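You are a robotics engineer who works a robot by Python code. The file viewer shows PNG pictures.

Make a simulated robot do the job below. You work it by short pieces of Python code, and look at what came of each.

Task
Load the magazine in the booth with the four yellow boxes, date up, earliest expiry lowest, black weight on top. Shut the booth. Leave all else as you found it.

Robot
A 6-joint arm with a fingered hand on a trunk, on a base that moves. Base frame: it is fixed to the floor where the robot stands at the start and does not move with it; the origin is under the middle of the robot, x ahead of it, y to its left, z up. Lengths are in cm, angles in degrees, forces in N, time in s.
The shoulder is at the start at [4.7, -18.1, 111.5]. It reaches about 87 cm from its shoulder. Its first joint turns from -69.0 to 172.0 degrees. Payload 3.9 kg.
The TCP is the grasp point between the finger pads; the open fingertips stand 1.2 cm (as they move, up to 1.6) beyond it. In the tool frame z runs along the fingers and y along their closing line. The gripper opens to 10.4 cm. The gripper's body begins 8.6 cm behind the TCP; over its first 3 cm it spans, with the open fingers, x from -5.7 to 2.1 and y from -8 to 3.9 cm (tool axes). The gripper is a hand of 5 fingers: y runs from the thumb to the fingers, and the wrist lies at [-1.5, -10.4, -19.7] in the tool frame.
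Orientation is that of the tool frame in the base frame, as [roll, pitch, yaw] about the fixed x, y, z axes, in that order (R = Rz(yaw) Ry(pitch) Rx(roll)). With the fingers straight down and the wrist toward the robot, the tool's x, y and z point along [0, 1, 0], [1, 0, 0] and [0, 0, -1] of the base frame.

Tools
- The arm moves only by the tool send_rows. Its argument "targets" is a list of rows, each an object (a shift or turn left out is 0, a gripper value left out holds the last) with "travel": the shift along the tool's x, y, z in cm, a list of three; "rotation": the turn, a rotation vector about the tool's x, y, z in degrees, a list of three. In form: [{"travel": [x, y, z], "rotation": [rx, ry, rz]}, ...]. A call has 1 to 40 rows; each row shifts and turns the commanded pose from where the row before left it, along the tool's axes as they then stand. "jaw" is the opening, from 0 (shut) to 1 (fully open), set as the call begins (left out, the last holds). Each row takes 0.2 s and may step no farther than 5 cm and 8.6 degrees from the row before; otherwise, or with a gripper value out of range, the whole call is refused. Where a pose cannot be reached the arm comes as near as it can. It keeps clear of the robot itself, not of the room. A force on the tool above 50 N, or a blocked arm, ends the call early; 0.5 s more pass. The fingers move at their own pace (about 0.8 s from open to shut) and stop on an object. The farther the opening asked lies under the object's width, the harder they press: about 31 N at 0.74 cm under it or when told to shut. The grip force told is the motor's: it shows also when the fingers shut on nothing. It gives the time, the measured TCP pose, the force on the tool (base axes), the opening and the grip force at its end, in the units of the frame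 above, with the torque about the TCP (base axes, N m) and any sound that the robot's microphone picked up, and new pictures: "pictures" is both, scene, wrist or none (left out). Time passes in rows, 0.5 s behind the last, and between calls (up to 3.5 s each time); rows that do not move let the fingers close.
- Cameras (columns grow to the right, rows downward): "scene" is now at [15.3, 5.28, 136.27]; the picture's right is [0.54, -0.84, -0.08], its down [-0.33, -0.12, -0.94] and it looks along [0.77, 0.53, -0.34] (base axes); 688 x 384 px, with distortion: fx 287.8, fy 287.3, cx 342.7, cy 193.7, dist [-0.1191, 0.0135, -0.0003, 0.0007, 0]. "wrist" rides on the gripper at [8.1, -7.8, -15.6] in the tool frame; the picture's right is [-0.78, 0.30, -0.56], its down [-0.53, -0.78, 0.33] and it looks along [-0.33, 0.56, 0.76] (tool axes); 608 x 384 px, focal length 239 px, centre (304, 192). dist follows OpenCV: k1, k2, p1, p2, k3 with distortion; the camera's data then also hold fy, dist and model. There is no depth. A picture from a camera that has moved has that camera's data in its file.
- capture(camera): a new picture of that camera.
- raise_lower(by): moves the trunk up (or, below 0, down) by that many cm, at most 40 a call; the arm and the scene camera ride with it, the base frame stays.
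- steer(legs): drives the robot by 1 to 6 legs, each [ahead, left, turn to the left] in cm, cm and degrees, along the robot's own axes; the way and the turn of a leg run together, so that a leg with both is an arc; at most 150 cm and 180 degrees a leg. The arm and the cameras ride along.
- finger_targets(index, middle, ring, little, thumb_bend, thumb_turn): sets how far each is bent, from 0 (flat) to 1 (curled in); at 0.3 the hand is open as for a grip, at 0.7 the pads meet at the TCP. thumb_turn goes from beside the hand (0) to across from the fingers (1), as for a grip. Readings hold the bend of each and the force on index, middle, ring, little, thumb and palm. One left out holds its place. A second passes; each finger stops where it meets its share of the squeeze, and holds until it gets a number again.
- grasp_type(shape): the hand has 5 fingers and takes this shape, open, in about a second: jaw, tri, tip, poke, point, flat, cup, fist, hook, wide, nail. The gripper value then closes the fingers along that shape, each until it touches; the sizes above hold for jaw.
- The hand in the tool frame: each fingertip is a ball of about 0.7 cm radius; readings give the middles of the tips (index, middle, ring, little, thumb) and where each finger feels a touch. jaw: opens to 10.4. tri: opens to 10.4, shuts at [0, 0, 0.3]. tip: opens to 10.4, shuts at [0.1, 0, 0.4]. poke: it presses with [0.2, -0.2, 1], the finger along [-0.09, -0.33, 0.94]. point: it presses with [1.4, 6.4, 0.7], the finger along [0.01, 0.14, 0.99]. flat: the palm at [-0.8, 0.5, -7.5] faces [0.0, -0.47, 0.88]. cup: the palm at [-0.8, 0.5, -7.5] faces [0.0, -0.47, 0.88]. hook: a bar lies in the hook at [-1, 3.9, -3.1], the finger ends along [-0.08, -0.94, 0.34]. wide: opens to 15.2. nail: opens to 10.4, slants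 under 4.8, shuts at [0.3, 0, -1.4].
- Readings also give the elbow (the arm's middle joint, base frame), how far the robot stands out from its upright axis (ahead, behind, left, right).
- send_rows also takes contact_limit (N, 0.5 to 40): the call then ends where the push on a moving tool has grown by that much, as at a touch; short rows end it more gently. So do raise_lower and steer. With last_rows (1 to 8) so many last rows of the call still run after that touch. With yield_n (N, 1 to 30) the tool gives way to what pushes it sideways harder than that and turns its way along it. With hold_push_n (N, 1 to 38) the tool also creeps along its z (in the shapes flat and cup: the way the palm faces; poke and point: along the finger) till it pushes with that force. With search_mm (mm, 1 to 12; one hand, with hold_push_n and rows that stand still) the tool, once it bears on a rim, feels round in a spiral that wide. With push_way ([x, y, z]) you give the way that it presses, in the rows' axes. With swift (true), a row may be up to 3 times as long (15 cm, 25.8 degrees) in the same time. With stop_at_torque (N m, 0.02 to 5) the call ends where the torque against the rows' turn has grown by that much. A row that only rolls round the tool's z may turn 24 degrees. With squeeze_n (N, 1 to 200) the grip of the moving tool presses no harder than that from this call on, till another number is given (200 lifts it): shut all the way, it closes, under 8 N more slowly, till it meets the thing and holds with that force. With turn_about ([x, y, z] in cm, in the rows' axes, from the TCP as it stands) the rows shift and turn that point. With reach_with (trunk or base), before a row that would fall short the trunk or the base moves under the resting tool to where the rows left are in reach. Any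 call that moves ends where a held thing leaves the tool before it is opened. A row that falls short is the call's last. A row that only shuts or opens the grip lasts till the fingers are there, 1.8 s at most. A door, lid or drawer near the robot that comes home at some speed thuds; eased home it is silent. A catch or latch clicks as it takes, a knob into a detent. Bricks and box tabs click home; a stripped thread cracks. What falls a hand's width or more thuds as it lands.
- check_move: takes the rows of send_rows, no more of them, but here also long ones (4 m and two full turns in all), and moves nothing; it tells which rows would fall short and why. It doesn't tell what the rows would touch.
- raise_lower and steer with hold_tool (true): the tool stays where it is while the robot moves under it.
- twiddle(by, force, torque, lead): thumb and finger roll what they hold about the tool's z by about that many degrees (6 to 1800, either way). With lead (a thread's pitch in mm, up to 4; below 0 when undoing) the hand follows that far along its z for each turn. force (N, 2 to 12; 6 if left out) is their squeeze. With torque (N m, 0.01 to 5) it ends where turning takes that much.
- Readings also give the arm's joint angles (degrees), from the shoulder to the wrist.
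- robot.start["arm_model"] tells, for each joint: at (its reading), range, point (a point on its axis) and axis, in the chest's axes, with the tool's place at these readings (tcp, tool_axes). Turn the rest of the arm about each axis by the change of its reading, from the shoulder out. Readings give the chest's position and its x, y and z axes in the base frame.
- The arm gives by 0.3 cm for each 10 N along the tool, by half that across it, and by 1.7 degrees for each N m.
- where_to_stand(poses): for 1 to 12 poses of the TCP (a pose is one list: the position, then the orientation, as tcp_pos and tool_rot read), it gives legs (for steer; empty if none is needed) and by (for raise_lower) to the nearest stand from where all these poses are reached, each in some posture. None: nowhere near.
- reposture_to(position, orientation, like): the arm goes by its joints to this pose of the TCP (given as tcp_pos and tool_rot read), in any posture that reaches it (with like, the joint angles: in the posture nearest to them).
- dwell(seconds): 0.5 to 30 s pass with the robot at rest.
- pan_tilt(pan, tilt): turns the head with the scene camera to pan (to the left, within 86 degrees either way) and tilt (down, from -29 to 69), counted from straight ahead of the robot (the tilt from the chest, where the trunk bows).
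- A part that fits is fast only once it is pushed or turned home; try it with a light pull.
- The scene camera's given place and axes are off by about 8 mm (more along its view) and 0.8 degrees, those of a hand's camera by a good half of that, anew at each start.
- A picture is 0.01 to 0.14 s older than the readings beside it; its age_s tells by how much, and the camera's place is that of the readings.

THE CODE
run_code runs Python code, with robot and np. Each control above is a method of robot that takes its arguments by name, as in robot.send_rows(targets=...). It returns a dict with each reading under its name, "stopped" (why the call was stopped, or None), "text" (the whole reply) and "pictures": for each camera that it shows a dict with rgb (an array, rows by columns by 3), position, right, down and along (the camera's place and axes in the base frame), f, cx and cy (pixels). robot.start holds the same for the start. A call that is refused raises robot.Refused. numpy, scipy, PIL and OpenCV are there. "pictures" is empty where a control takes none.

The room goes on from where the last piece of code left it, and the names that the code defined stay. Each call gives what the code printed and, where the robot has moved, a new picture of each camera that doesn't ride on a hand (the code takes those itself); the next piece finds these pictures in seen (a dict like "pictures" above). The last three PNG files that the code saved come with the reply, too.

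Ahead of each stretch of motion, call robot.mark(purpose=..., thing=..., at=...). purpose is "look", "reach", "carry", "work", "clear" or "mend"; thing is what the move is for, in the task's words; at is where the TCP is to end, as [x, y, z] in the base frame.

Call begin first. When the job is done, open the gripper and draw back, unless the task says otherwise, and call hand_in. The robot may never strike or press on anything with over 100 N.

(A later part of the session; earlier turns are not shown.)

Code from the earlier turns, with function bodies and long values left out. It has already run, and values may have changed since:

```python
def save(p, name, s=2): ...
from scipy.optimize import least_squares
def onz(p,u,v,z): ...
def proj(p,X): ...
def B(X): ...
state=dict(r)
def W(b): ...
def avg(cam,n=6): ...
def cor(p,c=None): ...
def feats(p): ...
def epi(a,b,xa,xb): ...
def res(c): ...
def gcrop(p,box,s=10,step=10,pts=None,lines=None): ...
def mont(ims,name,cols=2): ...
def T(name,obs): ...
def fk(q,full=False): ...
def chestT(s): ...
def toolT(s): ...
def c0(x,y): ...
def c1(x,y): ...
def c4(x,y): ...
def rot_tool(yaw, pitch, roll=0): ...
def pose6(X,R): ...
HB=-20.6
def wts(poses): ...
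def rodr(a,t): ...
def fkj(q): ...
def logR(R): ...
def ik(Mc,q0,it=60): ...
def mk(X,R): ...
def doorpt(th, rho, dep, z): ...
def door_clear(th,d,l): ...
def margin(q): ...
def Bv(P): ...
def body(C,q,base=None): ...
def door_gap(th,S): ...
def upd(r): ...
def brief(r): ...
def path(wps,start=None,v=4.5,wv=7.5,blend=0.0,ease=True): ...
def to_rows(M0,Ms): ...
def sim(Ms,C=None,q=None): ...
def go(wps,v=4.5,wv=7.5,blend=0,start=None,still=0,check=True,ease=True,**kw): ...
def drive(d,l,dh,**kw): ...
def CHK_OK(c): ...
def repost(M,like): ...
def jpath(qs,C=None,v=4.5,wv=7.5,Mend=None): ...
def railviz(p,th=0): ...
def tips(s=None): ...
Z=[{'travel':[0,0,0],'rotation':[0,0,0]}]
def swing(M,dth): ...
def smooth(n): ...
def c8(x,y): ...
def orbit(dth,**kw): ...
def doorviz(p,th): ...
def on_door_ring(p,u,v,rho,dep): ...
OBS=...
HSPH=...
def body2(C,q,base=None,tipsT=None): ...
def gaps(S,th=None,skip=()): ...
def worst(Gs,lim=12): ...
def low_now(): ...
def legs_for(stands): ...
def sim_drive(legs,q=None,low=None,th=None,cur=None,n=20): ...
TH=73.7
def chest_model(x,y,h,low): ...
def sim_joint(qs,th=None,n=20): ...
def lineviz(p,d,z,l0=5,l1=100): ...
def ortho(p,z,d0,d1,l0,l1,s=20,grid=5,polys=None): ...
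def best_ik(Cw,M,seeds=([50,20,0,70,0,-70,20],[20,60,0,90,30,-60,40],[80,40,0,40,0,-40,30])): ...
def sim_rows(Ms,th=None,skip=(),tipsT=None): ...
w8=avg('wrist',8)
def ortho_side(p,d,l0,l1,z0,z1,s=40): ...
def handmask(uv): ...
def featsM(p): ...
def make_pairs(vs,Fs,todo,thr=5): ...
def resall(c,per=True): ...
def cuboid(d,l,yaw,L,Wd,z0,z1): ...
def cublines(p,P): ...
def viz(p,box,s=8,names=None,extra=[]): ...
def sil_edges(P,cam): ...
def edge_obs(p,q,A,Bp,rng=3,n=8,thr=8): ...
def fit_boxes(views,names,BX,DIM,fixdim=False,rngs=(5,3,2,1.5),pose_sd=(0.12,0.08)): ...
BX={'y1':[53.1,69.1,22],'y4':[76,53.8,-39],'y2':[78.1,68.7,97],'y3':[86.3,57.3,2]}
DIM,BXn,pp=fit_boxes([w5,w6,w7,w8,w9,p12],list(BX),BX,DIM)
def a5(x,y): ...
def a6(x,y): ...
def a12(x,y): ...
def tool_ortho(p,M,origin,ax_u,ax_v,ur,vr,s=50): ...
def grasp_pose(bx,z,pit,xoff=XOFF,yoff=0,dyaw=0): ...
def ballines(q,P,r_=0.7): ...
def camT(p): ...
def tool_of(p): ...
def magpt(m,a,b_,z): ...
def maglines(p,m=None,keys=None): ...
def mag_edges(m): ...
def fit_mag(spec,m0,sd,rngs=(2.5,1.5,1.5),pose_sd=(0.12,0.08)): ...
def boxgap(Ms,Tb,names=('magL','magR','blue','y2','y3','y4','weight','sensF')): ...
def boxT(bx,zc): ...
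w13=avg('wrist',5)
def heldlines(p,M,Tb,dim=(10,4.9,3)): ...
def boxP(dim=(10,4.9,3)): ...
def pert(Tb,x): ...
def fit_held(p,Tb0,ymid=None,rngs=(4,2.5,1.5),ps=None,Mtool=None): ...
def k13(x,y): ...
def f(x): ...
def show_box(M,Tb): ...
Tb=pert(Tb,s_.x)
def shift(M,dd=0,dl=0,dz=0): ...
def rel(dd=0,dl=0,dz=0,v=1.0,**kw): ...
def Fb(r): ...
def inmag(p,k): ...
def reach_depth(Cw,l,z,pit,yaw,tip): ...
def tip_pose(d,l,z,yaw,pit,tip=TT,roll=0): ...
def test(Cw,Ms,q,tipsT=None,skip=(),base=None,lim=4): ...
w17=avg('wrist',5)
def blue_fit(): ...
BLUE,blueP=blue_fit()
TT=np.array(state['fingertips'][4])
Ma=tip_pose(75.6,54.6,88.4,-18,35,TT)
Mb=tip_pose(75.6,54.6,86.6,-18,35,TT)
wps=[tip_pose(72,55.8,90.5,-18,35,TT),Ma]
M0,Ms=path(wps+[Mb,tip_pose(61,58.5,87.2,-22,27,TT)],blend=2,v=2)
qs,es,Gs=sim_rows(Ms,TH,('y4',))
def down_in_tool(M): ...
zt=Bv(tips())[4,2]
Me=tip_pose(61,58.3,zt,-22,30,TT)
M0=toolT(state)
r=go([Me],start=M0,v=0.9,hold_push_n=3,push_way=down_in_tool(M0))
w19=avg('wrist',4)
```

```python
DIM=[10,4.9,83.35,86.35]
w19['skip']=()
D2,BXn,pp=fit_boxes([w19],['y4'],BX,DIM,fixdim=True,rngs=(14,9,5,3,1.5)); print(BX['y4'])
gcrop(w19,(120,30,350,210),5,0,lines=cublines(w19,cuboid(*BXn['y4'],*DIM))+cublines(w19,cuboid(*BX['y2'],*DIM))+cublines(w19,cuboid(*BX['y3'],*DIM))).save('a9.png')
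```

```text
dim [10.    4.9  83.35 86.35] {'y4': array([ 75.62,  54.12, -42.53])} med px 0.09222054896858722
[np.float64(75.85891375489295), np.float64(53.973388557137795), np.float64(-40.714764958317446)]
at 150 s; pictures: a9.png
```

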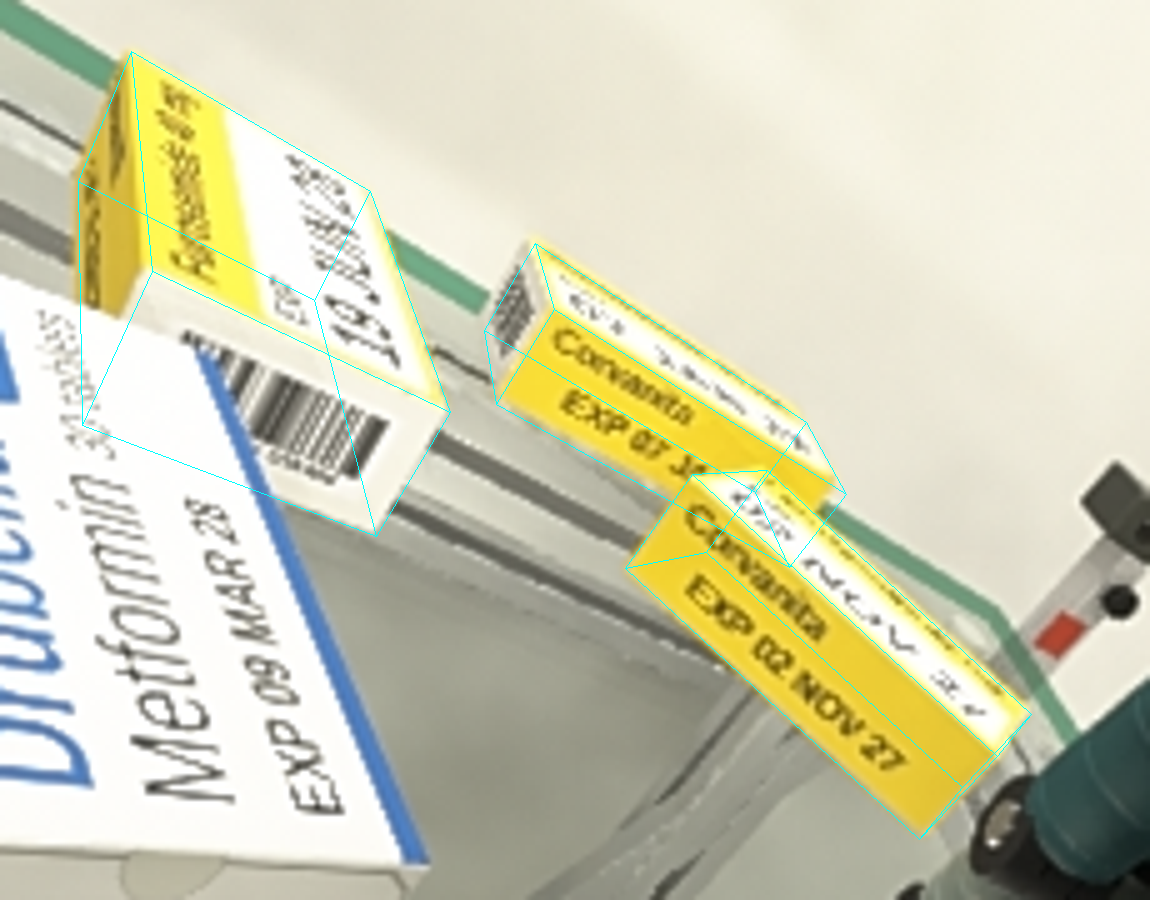

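```python
BX['y4']=BXn['y4']
robot.mark(purpose="mend", thing="yellow box 02 NOV 27", at=[float(v) for v in W([74,55,85])])
M0=toolT(state); Mu=mk(W([64,58.5,90.5]),rot_tool(HB-26,24))
M0,Ms=path([shift(M0,0,0,3),Mu],blend=2,v=3); qs,es,Gs=sim_rows(Ms,TH); print(es.max(),worst(Gs,4))
r=go([shift(M0,0,0,3),Mu],blend=2,v=3)
r=upd(robot.finger_targets(index=0.3,middle=0.3,ring=0.3,little=0.3,thumb_bend=0.15,thumb_turn=0.0)); brief(r); print(r['fingertips'],r['bend'])
w20=avg('wrist',3); save(w20,'a9.png')
```

```text
0.007833626375153842 {'belt box': (1.3, 'upper', 0), 'table': (1.9, 'tip', 0), 'magL': (2.5, 'hand', 0)}
t 152.2 stop None | tcp [64.25 58.37 90.72] rot [155.9, -0.2, 43.0] F [0.2, -0.1, 0.9] Tq [-0.02, 0.0, -0.02] w 0.02 ff 10.0 [0.0, 0.0, 0.0, 0.1, 0.0, 0.0] q [91.3, 21.0, 0.0, 61.9, -34.1, -85.0, 37.2] trunk [-6.4, 39.3]
t 153.4 stop None | tcp [64.24 58.38 90.74] rot [155.9, -0.2, 43.0] F [0.9, 0.4, -0.3] Tq [0.01, -0.01, 0.02] w 5.06 ff 0.0 [0.0, 0.0, 0.0, 0.0, 0.0, 0.0] q [91.3, 21.0, 0.0, 62.0, -34.1, -85.0, 37.1] trunk [-6.4, 39.3]
    mean force [0.05, 0.2, 0.17]
[[0.57, 1.84, 0.67], [-1.03, 2.09, 0.82], [-2.66, 2.18, 0.41], [-4.34, 2.5, -0.96], [1.25, -4.74, 0.46]] [0.56, 0.57, 0.57, 0.57, 0.33, 0.91]
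at 153 s; pictures: scene, a9.png
```

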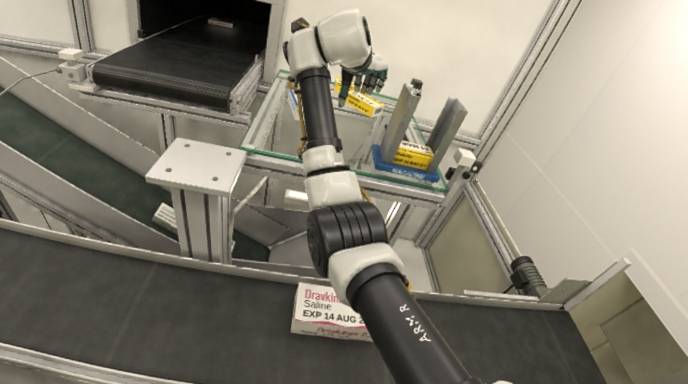

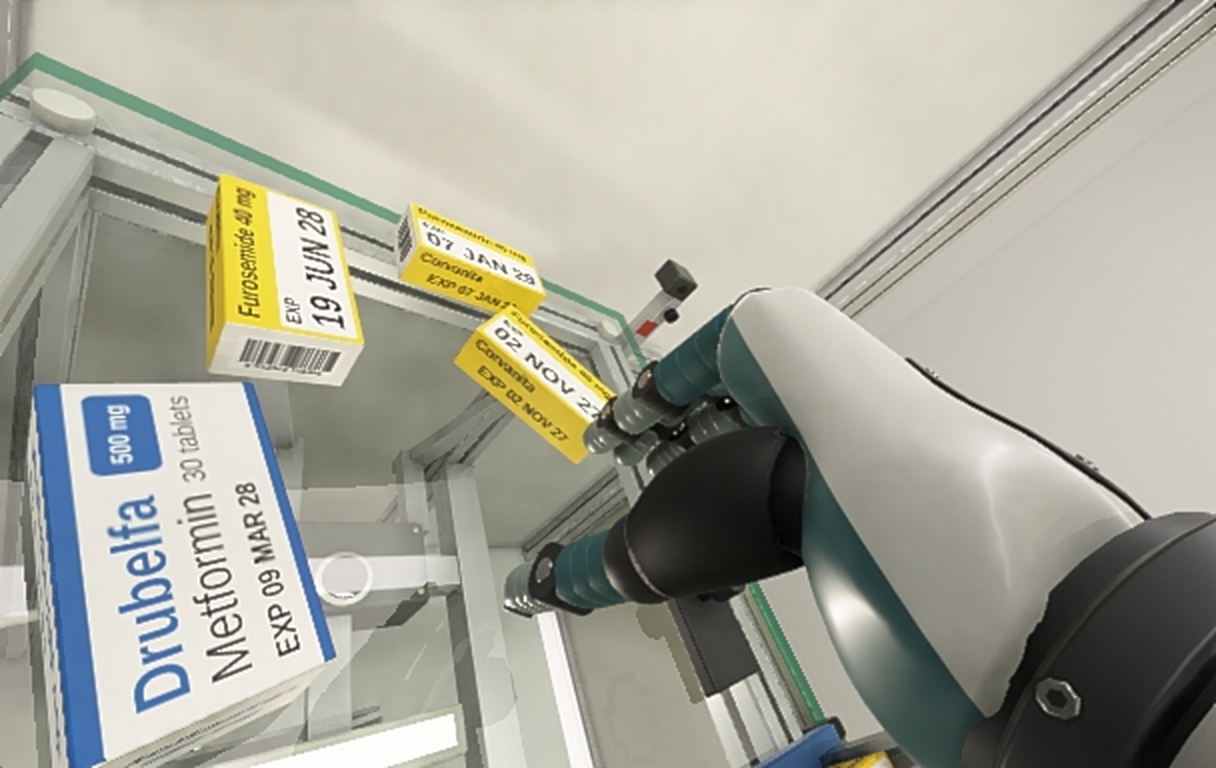

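```python
IT=np.array([0.6,5.9,0.3])
t_=np.radians(BX['y4'][2]); nn_=np.array([np.cos(t_),np.sin(t_)]); tt_=np.array([-np.sin(t_),np.cos(t_)])
Pi=np.array(BX['y4'][:2])+nn_*(2.45+1.5)+tt_*2.1; print(Pi)
Ma=tip_pose(Pi[0]-1.5,Pi[1]+0.7,93.2,-27,24,IT); print(B(Ma[:3,3]))
M0,Ms=path([Ma],v=2); qs,es,Gs=sim_rows(Ms,TH); print(qs[-1],es.max(),worst(Gs,4))
r=go([Ma],v=2,still=2); print(r['fingertips'],r['bend'])
w20=avg('wrist',3); save(w20,'a9.png')
```

```text
[79.95 53.  ]
[73.26 55.67 91.07]
[119.31  24.09   0.     2.49 -48.34 -54.07  54.07] 0.4310156979919226 {'y4': (1.4, 'tip', 5)}
would fall short: row 6 (row 6: joint 3 at its end (1 is at the shoulder); short by 0.8 cm and 0.0 degrees; another posture of the arm reaches the last pose; with reach_with the robot looks for a place from which the rows are in reach)
fingertips at the last pose, as now bent (base frame): [[170.9, -0.1, 91.0], [170.0, -1.4, 91.1], [168.8, -2.4, 91.5], [167.2, -3.4, 92.9], [167.3, 4.8, 88.6]]
Traceback (most recent call last):
  File "code71", line 7, in <module>
    r=go([Ma],v=2,still=2); print(r['fingertips'],r['bend'])
  File "code17", line 42, in go
    if 'short' in c['text'] and not CHK_OK(c): print(c['text']); raise RuntimeError('would fall short')
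                                                                 ^^^^^^^^^^^^^^^^^^^^^^^^^^^^^^^^^^^^^^
RuntimeError: would fall short
at 153 s; pictures: scene
```

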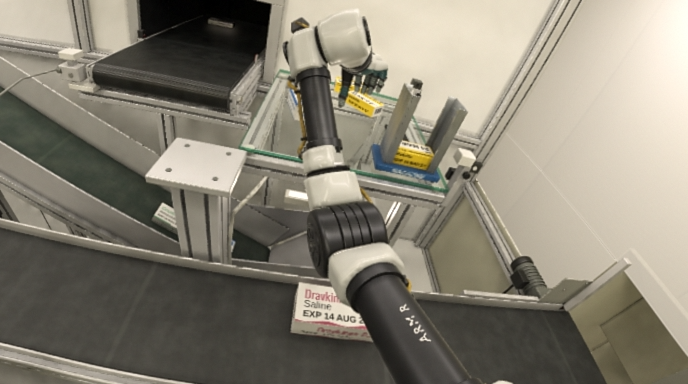

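```python
Ma=tip_pose(75.5,54.3,93,-25,24,IT)
r=go([Ma],v=2,still=2); print(r['fingertips'],r['bend'])
w20=avg('wrist',3); save(w20,'a9.png')
IT=np.array(state['fingertips'][0])
for yw in (-20,-27):
  for pit in (24,30,34):
    Ms=[tip_pose(*Pi,z,yw,pit,IT) for z in (87.8,85.1)]; qs,es,Gs=sim_rows(Ms,TH,('y4',)); print(yw,pit,qs[:,3],es,worst(Gs,3))
```

```text
t 155.3 stop None | tcp [70.38 56.19 90.76] rot [156.3, 0.0, 44.4] F [0.5, -0.2, 0.1] Tq [0.01, 0.03, 0.0] w 9.53 ff 0.0 [0.1, 0.0, 0.0, 0.0, 0.1, 0.0] q [102.6, 23.7, 0.0, 37.7, -34.5, -70.3, 39.7] trunk [-6.4, 39.3]
    mean force [0.2, -0.22, 0.09]
[[0.49, 3.5, 0.82], [-1.1, 5.08, 0.62], [-2.7, 5.7, 0.09], [-4.28, 5.69, -1.88], [3.88, -6.86, -0.64]] [0.43, 0.35, 0.32, 0.31, 0.27, 0.73]
-20 24 [2.   9.44] [8.91 1.17] {'table': (-0.8, 'tip', 1), 'magL': (2.4, 'wrist', 0)}
-20 30 [2.25 2.12] [0.32 0.17] {'table': (-0.8, 'tip', 1), 'magL': (2.9, 'wrist', 0), 'blue': (0.9, 'wrist', 1), 'y3': (2.4, 'tip', 1)}
-20 34 [14.78 16.73] [0.02 0.01] {'table': (-0.8, 'tip', 0), 'blue': (-0.4, 'wrist', 1), 'y3': (2.4, 'tip', 1)}
-27 24 [2. 2.] [13.7  12.61] {}
-27 30 [2. 2.] [11.36 10.56] {}
-27 34 [2. 2.] [8.4  7.72] {'blue': (2.2, 'wrist', 1)}
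at 155 s; pictures: scene, a9.png
```

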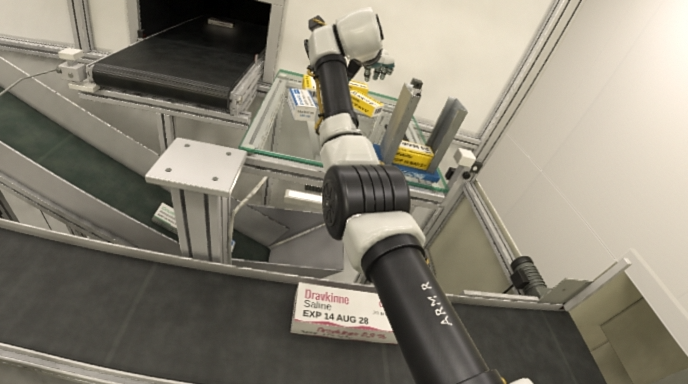

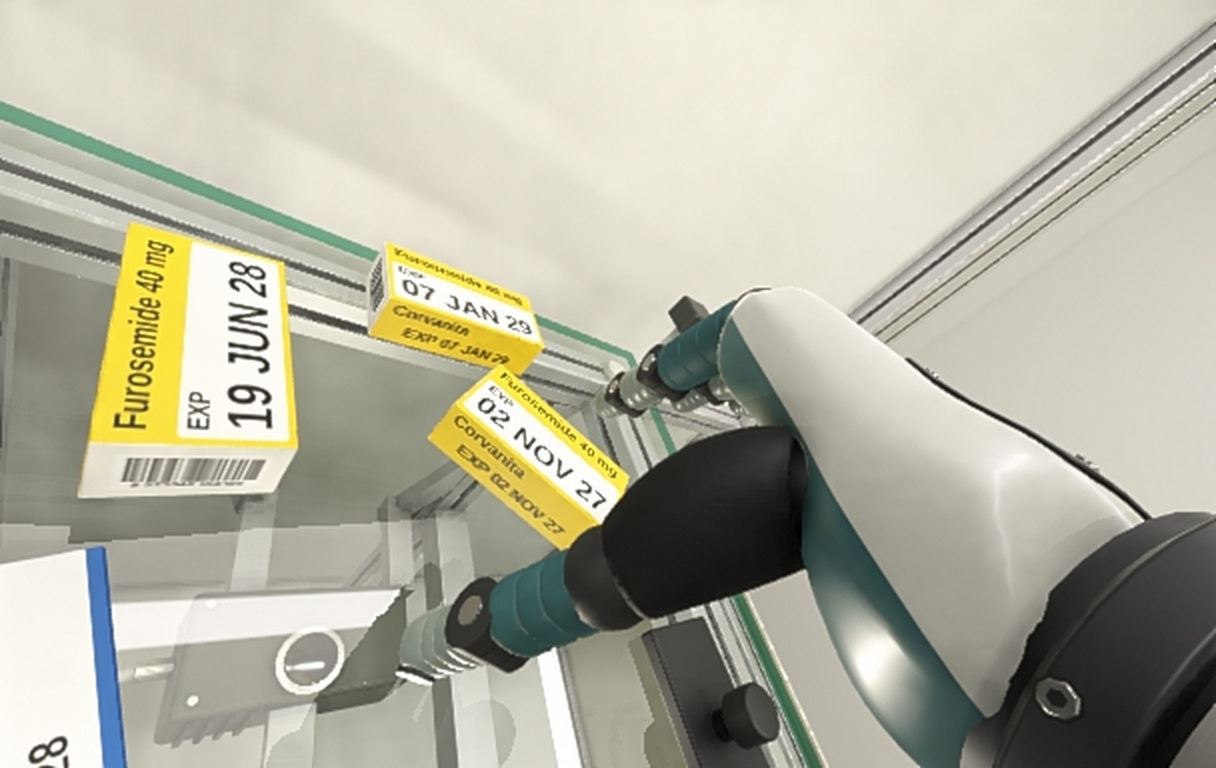

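```python
r=upd(robot.send_rows(targets=Z*4,squeeze_n=200)); brief(r); print(r['fingertips'],r['bend'])
w20=avg('wrist',3); save(w20,'a9.png')
```

```text
t 156.6 stop None | tcp [70.38 56.19 90.76] rot [156.3, 0.0, 44.4] F [0.3, 0.3, -0.2] Tq [0.02, -0.03, -0.06] w 13.73 ff 0.0 [0.0, 0.1, 0.1, 0.0, 0.1, 0.0] q [102.6, 23.7, 0.0, 37.7, -34.5, -70.4, 39.7] trunk [-6.4, 39.3]
    mean force [0.1, -0.04, -0.21]
[[0.61, 5.87, 0.29], [-1.17, 5.94, 0.38], [-2.65, 5.99, 0.0], [-4.28, 5.6, -1.95], [9.52, -5.3, -4.87]] [0.3, 0.3, 0.3, 0.31, 0.3, 0.26]
at 157 s; pictures: scene, a9.png
```

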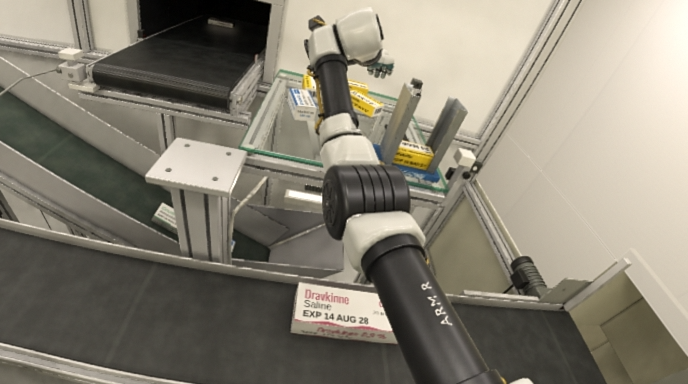

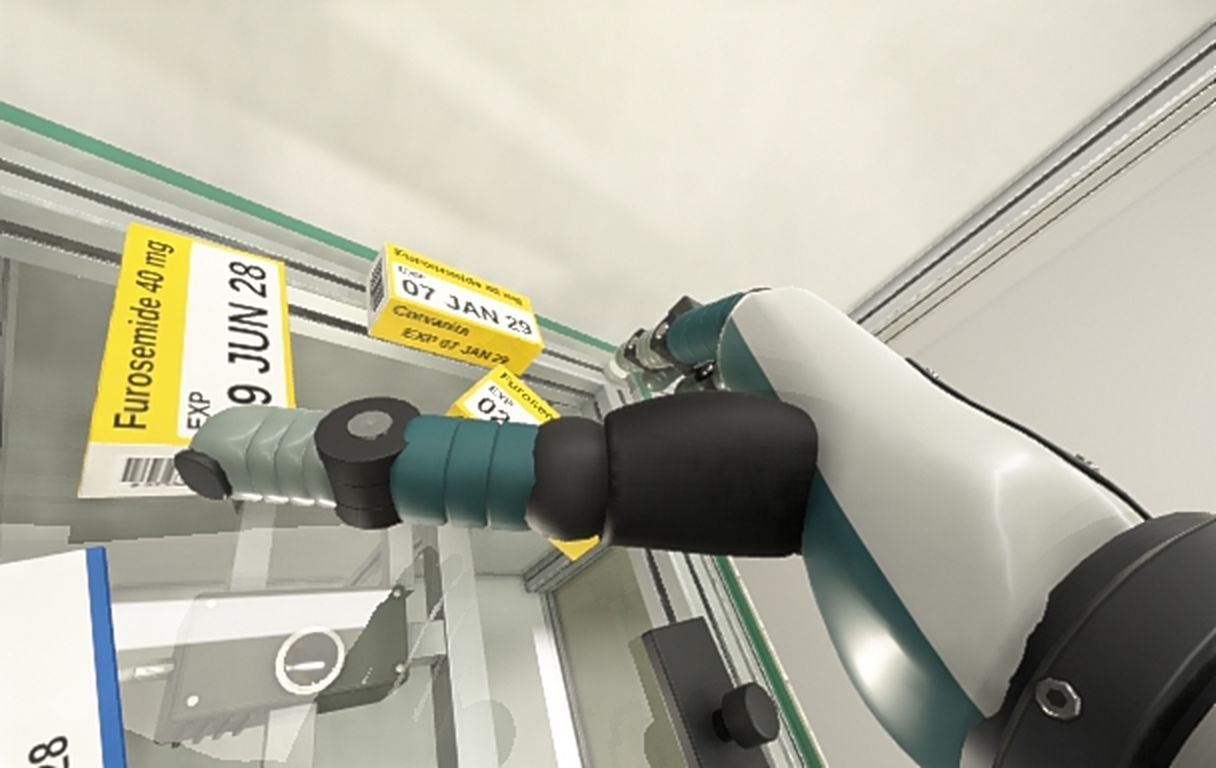

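```python
IT=np.array(state['fingertips'][0])
HS0=list(HSPH)
HSPH[:]=[h for h in HS0 if h[0] not in ((0.3,-3.5,-7),(0.1,-4.8,-3.5))]+[((3,-4,-8.5),1.8),((6,-4.5,-7),1.2)]
def sim_rows(Ms,th=None,skip=(),tipsT=None,q=None):
    qs,es=sim(Ms,None,q); C=chestT(state); return qs,es,[gaps(body2(C,a,None,tipsT),th,skip) for a in qs]
for yw in (-20,-27):
  for pit in (24,28,32):
    Ms=[tip_pose(77,53.7,91,yw,pit,IT)]+[tip_pose(*Pi,z,yw,pit,IT) for z in (87.7,85.2)]; qs,es,Gs=sim_rows(Ms,TH,('y4',)); print(yw,pit,qs[:,3],es,worst(Gs,3))
```

```text
-20 24 [38.26 13.86 17.83] [0.01 0.01 0.  ] {'magL': (2.9, 'wrist', 1), 'blue': (0.3, 'tip', 2), 'y2': (-0.2, 'tip', 2), 'table': (1.0, 'tip', 2), 'y3': (2.8, 'tip', 2)}
-20 28 [43.43 25.1  26.65] [0.01 0.01 0.  ] {'magL': (2.8, 'wrist', 1), 'blue': (0.3, 'tip', 1), 'table': (0.4, 'tip', 2), 'y2': (-0.2, 'tip', 2), 'y3': (2.8, 'tip', 2)}
-20 32 [47.06 30.72 31.38] [0. 0. 0.] {'table': (-0.8, 'fore', 2), 'blue': (-0.6, 'wrist', 2), 'magL': (2.8, 'wrist', 1), 'y2': (-0.3, 'tip', 1), 'y3': (2.8, 'tip', 2)}
-27 24 [26.08  2.    2.  ] [0.   0.82 1.08] {'blue': (0.8, 'wrist', 2), 'y2': (-0.8, 'tip', 2), 'table': (1.1, 'tip', 2)}
-27 28 [32.7  2.   2. ] [0.02 1.45 0.89] {'blue': (-0.4, 'wrist', 2), 'y2': (-0.8, 'tip', 2), 'table': (1.2, 'tip', 2), 'y3': (2.8, 'tip', 2)}
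-27 32 [36.93 12.37 13.86] [0.   0.01 0.01] {'table': (-0.5, 'tip', 2), 'blue': (-2.2, 'wrist', 2), 'y2': (-0.8, 'tip', 1), 'y3': (2.8, 'tip', 2)}
at 157 s; pictures: none, as the robot has not moved
```

```python
r=upd(robot.finger_targets(thumb_bend=0.6,thumb_turn=0.0)); brief(r); print(r['fingertips'],r['bend'])
w20=avg('wrist',3); save(w20,'a9.png')
for yw,pit in ((-18,25),(-20,26)):
    Ms=[tip_pose(*Pi,z,yw,pit,IT) for z in (87.7,85.2)]; qs,es,Gs=sim_rows(Ms,TH,('y4',)); print(yw,pit,qs[:,3],es,worst(Gs,3),Bv(np.array(state['fingertips'])@Ms[1][:3,:3].T+Ms[1][:3,3]))
```

```text
t 157.9 stop None | tcp [70.37 56.2  90.76] rot [156.3, 0.0, 44.4] F [0.3, 0.2, 0.4] Tq [-0.01, 0.0, -0.01] w 11.07 ff 0.1 [0.0, 0.1, 0.0, 0.1, 0.0, 0.1] q [102.6, 23.7, 0.0, 37.8, -34.4, -70.4, 39.7] trunk [-6.4, 39.3]
    mean force [0.04, 0.07, 0.06]
[[0.61, 5.87, 0.29], [-1.17, 5.94, 0.38], [-2.65, 5.99, 0.0], [-4.43, 5.66, -1.86], [9.6, 0.34, -6.59]] [0.3, 0.3, 0.3, 0.29, 0.4, 0.12]
-18 25 [22.8  25.07] [0.02 0.  ] {'magL': (2.1, 'wrist', 0), 'table': (1.0, 'tip', 1), 'blue': (2.3, 'wrist', 1), 'y2': (2.0, 'tip', 1), 'y3': (2.8, 'tip', 1)} [[79.95 53.   85.2 ]
 [79.49 51.28 85.15]
 [78.93 49.9  85.51]
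 [77.34 48.55 87.06]
 [75.19 64.   89.1 ]]
-20 26 [20.65 23.08] [0. 0.] {'magL': (2.9, 'wrist', 0), 'table': (1.0, 'tip', 1), 'blue': (1.4, 'wrist', 1), 'y2': (1.8, 'tip', 1), 'y3': (2.8, 'tip', 1)} [[79.95 53.   85.2 ]
 [79.43 51.29 85.15]
 [78.81 49.94 85.51]
 [77.16 48.65 87.04]
 [75.51 64.18 88.96]]
at 158 s; pictures: scene, a9.png
```

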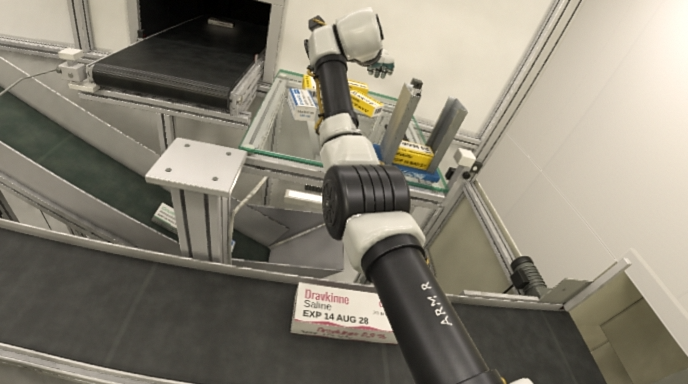

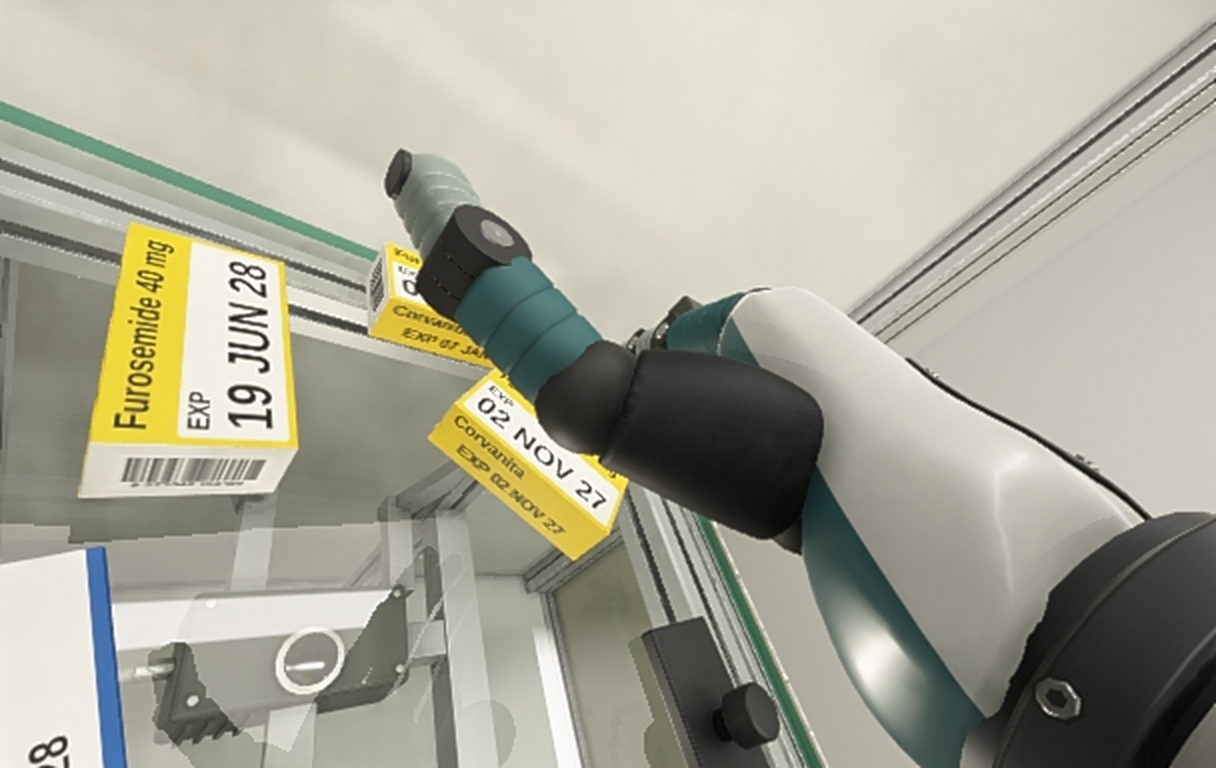

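```python
W1=tip_pose(*Pi,87.9,-19,25,IT); W2=tip_pose(*Pi,85.1,-19,25,IT)
drag=[tip_pose(74,55.7,85.1,-19,23,IT),tip_pose(65,59.2,85.1,-17,16,IT)]
M0,Ms=path([W1,W2]+drag,v=1.5); qs,es,Gs=sim_rows(Ms,TH,('y4',)); print(es.max(),worst(Gs,4)); print(robot.check_move(targets=to_rows(M0,Ms))['text'][:100])
robot.mark(purpose="work", thing="yellow box 02 NOV 27", at=[float(v) for v in drag[-1][:3,3]])
r=go([W1],v=2.5)
r=go([W2],v=0.5,ease=False,contact_limit=3); print(Bv(tips()))
if not r['stopped']:
    r=go(drag,v=1.3,blend=2); print(r['fingertips'],r['bend'])
w21=avg('wrist',4); save(w21,'a9.png')
```

```text
0.018720039984961502 {'magL': (2.5, 'wrist', 5), 'y3': (2.8, 'tip', 5), 'table': (0.9, 'tip', 7), 'blue': (0.3, 'cam', 12), 'y2': (1.8, 'tip', 7), 'weight': (3.2, 'finger', 13), 'belt box': (3.0, 'upper', 18)}
every row is in reach
fingertips at the last pose, as now bent (base frame): [[162.6, 7.1, 85.1], [1
t 159.4 stop None | tcp [74.77 54.26 85.69] rot [154.9, 0.0, 50.6] F [-0.6, -0.4, -0.6] Tq [-0.02, 0.0, -0.02] w 11.11 ff 0.2 [0.1, 0.0, 0.0, 0.0, 0.0, 0.1] q [105.6, 27.1, 0.0, 20.5, -33.0, -51.8, 40.6] trunk [-6.4, 39.3]
t 162.0 stop stopped in row 6: the force on the tool changed by as much as was asked; the commanded pose now lies on the row's line, as far along as the tool got | tcp [74.54 54.18 83.22] rot [154.7, -0.1, 50.5] F [0.5, -0.5, 4.4] Tq [-0.06, -0.08, 0.01] w 11.08 ff 1.4 [3.8, 0.1, 0.1, 0.0, 0.0, 0.1] q [99.7, 27.5, 0.0, 26.6, -30.8, -52.7, 41.2] trunk [-6.4, 39.3]
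    touch [[0.67, 4.6, -0.72], None, None, None, None]
[[79.59 52.96 85.2 ]
 [79.4  51.27 85.41]
 [78.81 49.91 85.78]
 [77.19 48.58 87.31]
 [75.33 63.98 89.59]]
at 162 s; pictures: scene, a9.png
```

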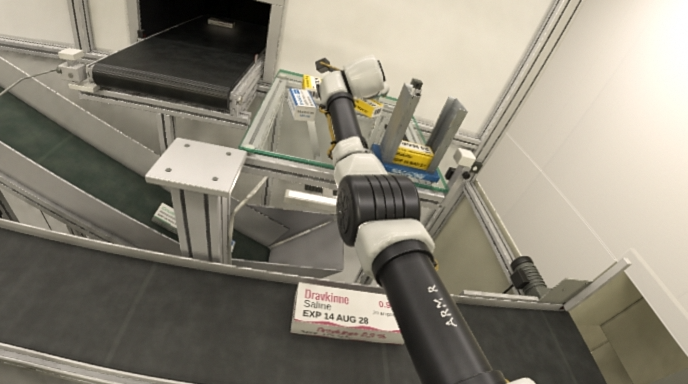

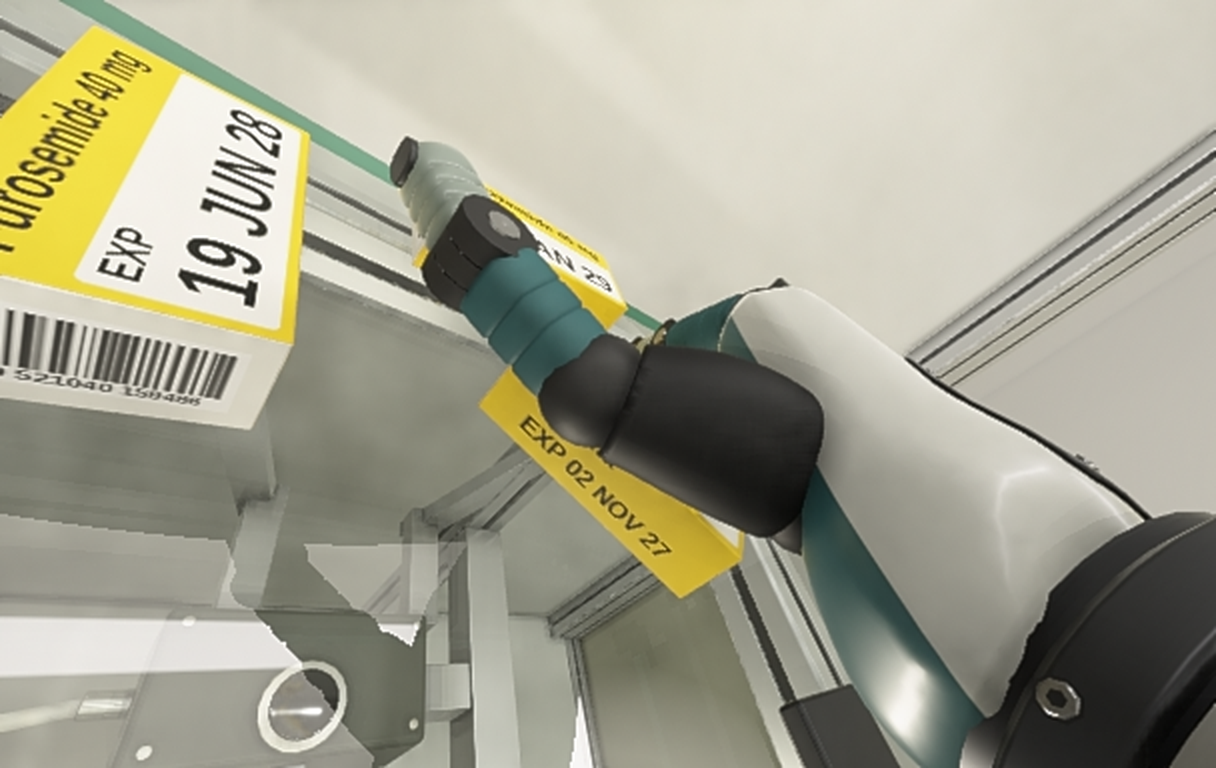

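```python
drag=[tip_pose(78.3,53.6,85.5,-19,23,IT),tip_pose(74,55.7,85.3,-19,19,IT),tip_pose(65,59.2,85.1,-17,15,IT)]
M0,Ms=path(drag,v=1.2,blend=1); qs,es,Gs=sim_rows(Ms,TH,('y4',)); print(es.max(),worst(Gs,4))
r=go(drag,v=1.2,blend=1); print(r['fingertips'],r['bend'])
w21=avg('wrist',4); save(w21,'a9.png')
```

```text
0.013342147812715281 {'table': (0.7, 'tip', 13), 'magL': (2.4, 'wrist', 0), 'blue': (1.2, 'cam', 6), 'y2': (2.6, 'tip', 0), 'y3': (3.7, 'tip', 0), 'weight': (3.2, 'finger', 8), 'belt box': (3.4, 'upper', 14)}
t 165.5 stop None | tcp [59.09 60.34 83.64] rot [165.2, -0.3, 52.3] F [1.8, 0.6, 0.6] Tq [-0.01, -0.01, 0.01] w 11.04 ff 0.4 [0.6, 0.1, 0.0, 0.0, 0.0, 0.1] q [78.7, 22.8, 0.0, 80.3, -19.3, -96.0, 32.5] trunk [-6.4, 39.3]
    touch [[0.67, 4.66, -0.9], None, None, None, None]
[[0.67, 5.83, 0.33], [-1.17, 5.94, 0.38], [-2.65, 5.99, 0.0], [-4.43, 5.66, -1.86], [9.54, 0.52, -6.78]] [0.31, 0.3, 0.3, 0.3, 0.39, 0.11]
at 165 s; pictures: scene, a9.png
```

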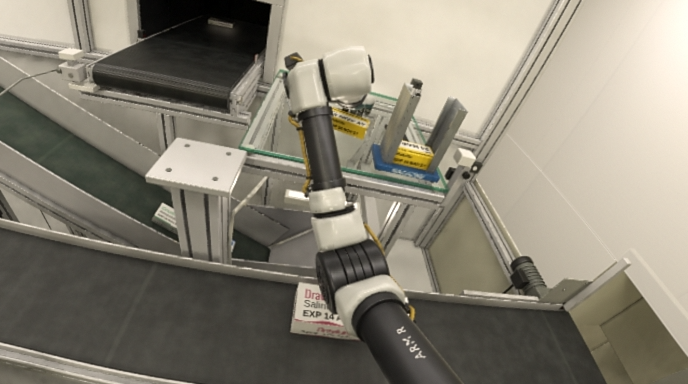

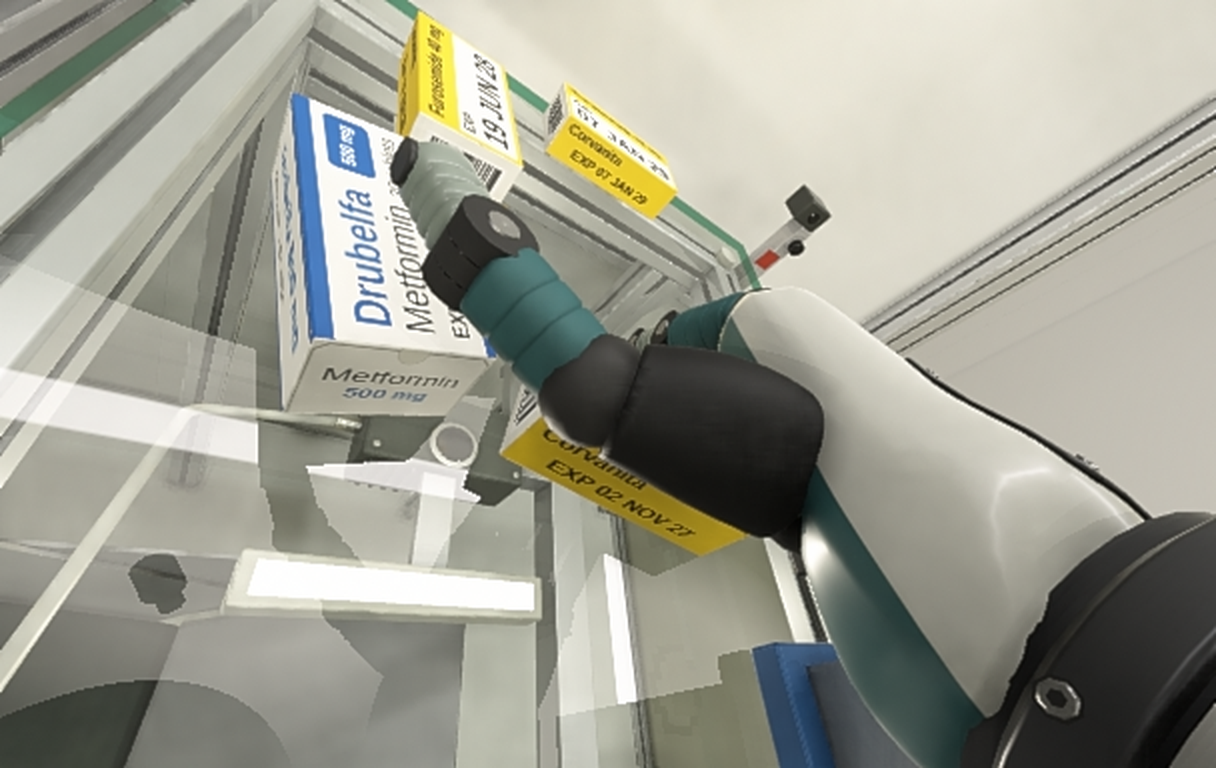

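```python
def box_from_front(p,uvL,uvR,z=83.35):
    a=B(onz(cor(p),*uvL,z))[:2]; b_=B(onz(cor(p),*uvR,z))[:2]; t=(a-b_)/np.linalg.norm(a-b_); n=np.array([t[1],-t[0]])
    print('len',np.linalg.norm(a-b_)); c=(a+b_)/2+n*2.45; return [c[0],c[1],np.degrees(np.arctan2(n[1],n[0]))]
BX['y4']=box_from_front(w21,(503/2-.25,455/2-.25),(702/2-.25,556/2-.25)); print(BX['y4'])
HSPH[:]=HS0
M0=toolT(state); Mpre=grasp_pose(BX['y4'],90.5,8); Mgr=grasp_pose(BX['y4'],85.1,8)
OPEN=[[0.6,4.43,0.43],[-1.07,4.45,0.4],[-2.83,4.37,-0.06],[-4.19,4.46,-1.31],[0.01,-4.47,0.17]]
wps=[shift(M0,0.7,-0.2,3.5),Mpre]
M0_,Ms=path(wps+[Mgr],v=2); qs,es,Gs=sim_rows(Ms,TH,('y4',),OPEN); print(qs[-1],es.max(),worst(Gs,4))
robot.mark(purpose="reach", thing="yellow box 02 NOV 27", at=[float(v) for v in Mgr[:3,3]])
r=go(wps,v=3,blend=1,jaw=1.0,still=2); print(r['fingertips'],r['bend'])
w22=avg('wrist',4)
D2,BXn,pp=fit_boxes([w22],['y4'],BX,DIM,fixdim=True,rngs=(5,3,1.5))
gcrop(w22,(130,120,430,384),4,0,lines=cublines(w22,cuboid(*BXn['y4'],*DIM))+cublines(w22,blueP(BLUE))).save('a9.png')
```

```text
len 9.92519988636932
[np.float64(60.73609592844956), np.float64(59.15809061698807), np.float64(-14.211115358288758)]
[ 87.79  23.83   0.    67.55 -14.17 -95.71  28.66] 0.00938472043269755 {'belt box': (3.8, 'upper', 0), 'table': (-0.8, 'tip', 0), 'magL': (3.5, 'hand', 0), 'blue': (3.7, 'hand', 7)}
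t 166.9 stop None | tcp [61.09 60.66 90.66] rot [172.1, 0.3, 55.1] F [0.6, -0.5, 0.1] Tq [0.01, -0.03, -0.01] w 10.17 ff 0.1 [0.1, 0.0, 0.1, 0.1, 0.1, 0.0] q [97.5, 22.1, 0.0, 61.7, -18.1, -97.9, 25.0] trunk [-6.4, 39.3]
    mean force [0.25, 0.08, 0.46]
[[0.54, 5.91, 0.36], [-1.17, 5.94, 0.38], [-2.65, 5.99, 0.0], [-4.32, 5.76, -1.9], [-0.05, -6.02, 0.16]] [0.31, 0.3, 0.3, 0.3, 0.3, 0.97]
dim [10.    4.9  83.35 86.35] {'y4': array([ 60.6,  59.2, -13.5])} med px 0.07315496845496951
at 167 s; pictures: scene, a9.png
```

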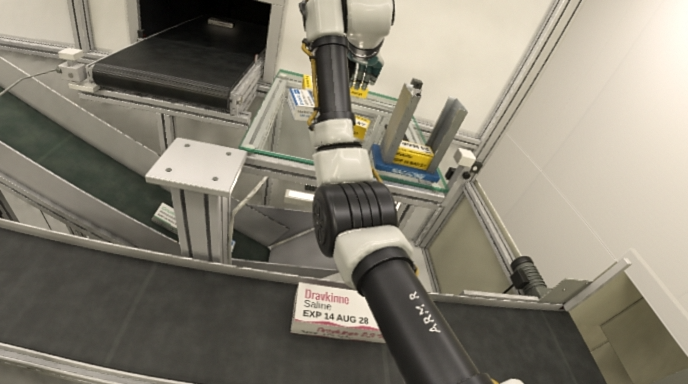

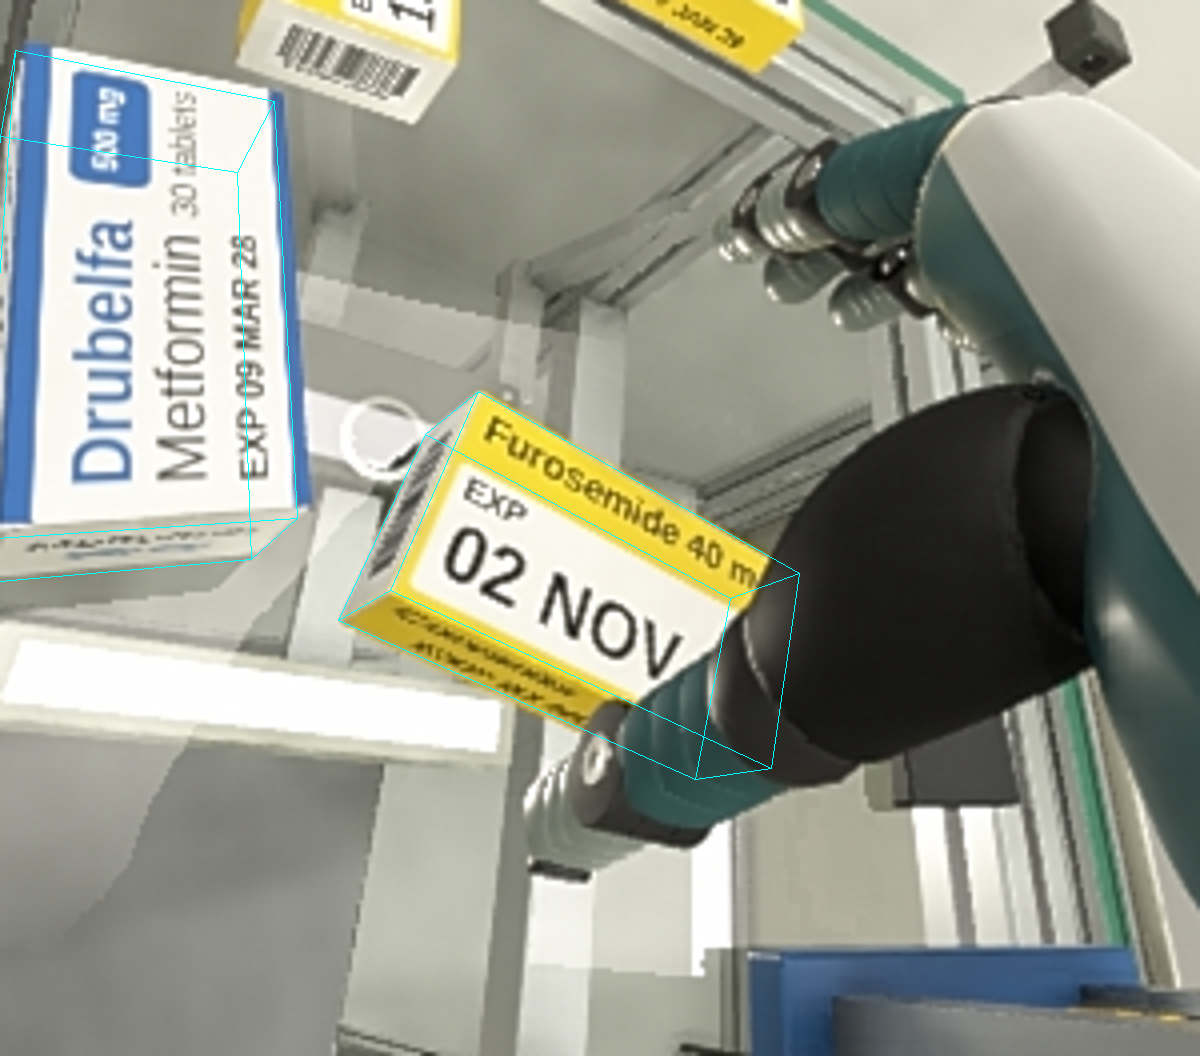

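```python
BX['y4']=BXn['y4']
Mgr=grasp_pose(BX['y4'],85.1,8,xoff=1.42)
r=go([Mgr],start=tool_of(w22),v=2,contact_limit=4,jaw=0.72)
r=upd(robot.send_rows(targets=Z*3,jaw=0.0,squeeze_n=10)); brief(r); print(r['fingertips'])
w23=avg('wrist',4)
TBref=Tb.copy()
def fit_held2(p,Tb0,touch,rngs=(4,2.5,1.5)):
    """box pose in the tool: picture edges, with the pads' touch points fixing the range"""
    Mt=tool_of(p); q=cor(p); P0=boxP(); x=np.zeros(6); pv=dict(p); pv['nomask']=True
    sub={(4,7):1,(0,3):1,(3,7):1,(0,4):1,(7,6):0.55,(0,1):0.26,(4,5):0.3}
    fing=np.mean([t for t in touch[:3] if t is not None],0); mid=(fing+np.array(touch[4]))/2
    def segs(x):
        A=Mt@pert(Tb0,x); P=P0@A[:3,:3].T+A[:3,3]
        return {e:(P[e[0]],P[e[0]]+(P[e[1]]-P[e[0]])*t) for e,t in sub.items()}
    for rng in rngs:
        S=segs(x); obs=[]
        for e in S:
            o_=edge_obs(pv,q,*S[e],rng,n=8)
            if o_: obs.append((e,np.array([a[0] for a in o_]),np.array([a[1] for a in o_]),np.array([a[2] for a in o_])))
        def f(x):
            S=segs(x); R_=[((proj(q,S[e][0]+np.outer(t,S[e][1]-S[e][0]))-uv)*nn).sum(1)/0.7 for e,t,uv,nn in obs]
            return np.concatenate(R_+[x[:3]/0.7,x[3:]/1.0,[(np.linalg.inv(pert(Tb0,x))@np.r_[mid,1])[1]/0.02]])
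        s_=least_squares(f,x,loss='soft_l1'); x=s_.x
    Tn=pert(Tb0,x); print('held at',Tn[:3,3],'rot',np.degrees(logR(TBref[:3,:3].T@Tn[:3,:3])),np.median(abs(s_.fun))*.7); return Tn
Tb_1=fit_held2(w13,TBref,[[0.67,2.39,0.37],[-1.08,2.31,0.33],[-2.73,2.42,0.03],None,[-0.02,-2.65,0.42]])
Tb=fit_held2(w23,TBref,r['touch'])
gcrop(w23,(205,160,400,335),6,0,lines=heldlines(w23,tool_of(w23),Tb)).save('a9.png')
```

```text
t 169.5 stop None | tcp [61.06 60.51 85.15] rot [172.1, 0.3, 55.7] F [0.2, -0.2, 0.1] Tq [0.0, -0.02, 0.0] w 7.45 ff 0.0 [0.0, 0.0, 0.0, 0.0, 0.0, 0.0] q [88.1, 23.4, 0.0, 68.2, -14.6, -96.4, 27.9] trunk [-6.4, 39.3]
t 171.6 stop None | tcp [61.02 60.53 85.18] rot [171.7, 0.2, 55.7] F [0.3, -1.3, 0.4] Tq [0.01, 0.03, 0.01] w 4.28 ff 9.7 [6.1, 3.0, 1.3, 0.1, 9.9, 0.0] q [87.8, 23.4, 0.0, 68.6, -14.6, -96.3, 28.0] trunk [-6.4, 39.3]
    mean force [-0.03, -0.16, 0.46]
    touch [[0.63, 2.43, 0.44], [-1.13, 2.28, 0.34], [-2.71, 2.37, -0.04], None, [0.13, -2.76, 0.4]]
[[0.58, 2.79, 0.41], [-1.16, 2.85, 0.45], [-2.69, 2.8, 0.15], [-4.3, 2.44, -1.27], [0.03, -3.23, 0.36]]
held at [-1.62 -0.15  0.28] rot [ 2.28 -4.05 -0.17] 0.4281413054329303
held at [-1.4 -0.2  0.2] rot [-0.25  0.28  1.46] 0.16103986204971468
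at 172 s; pictures: scene, a9.png
```

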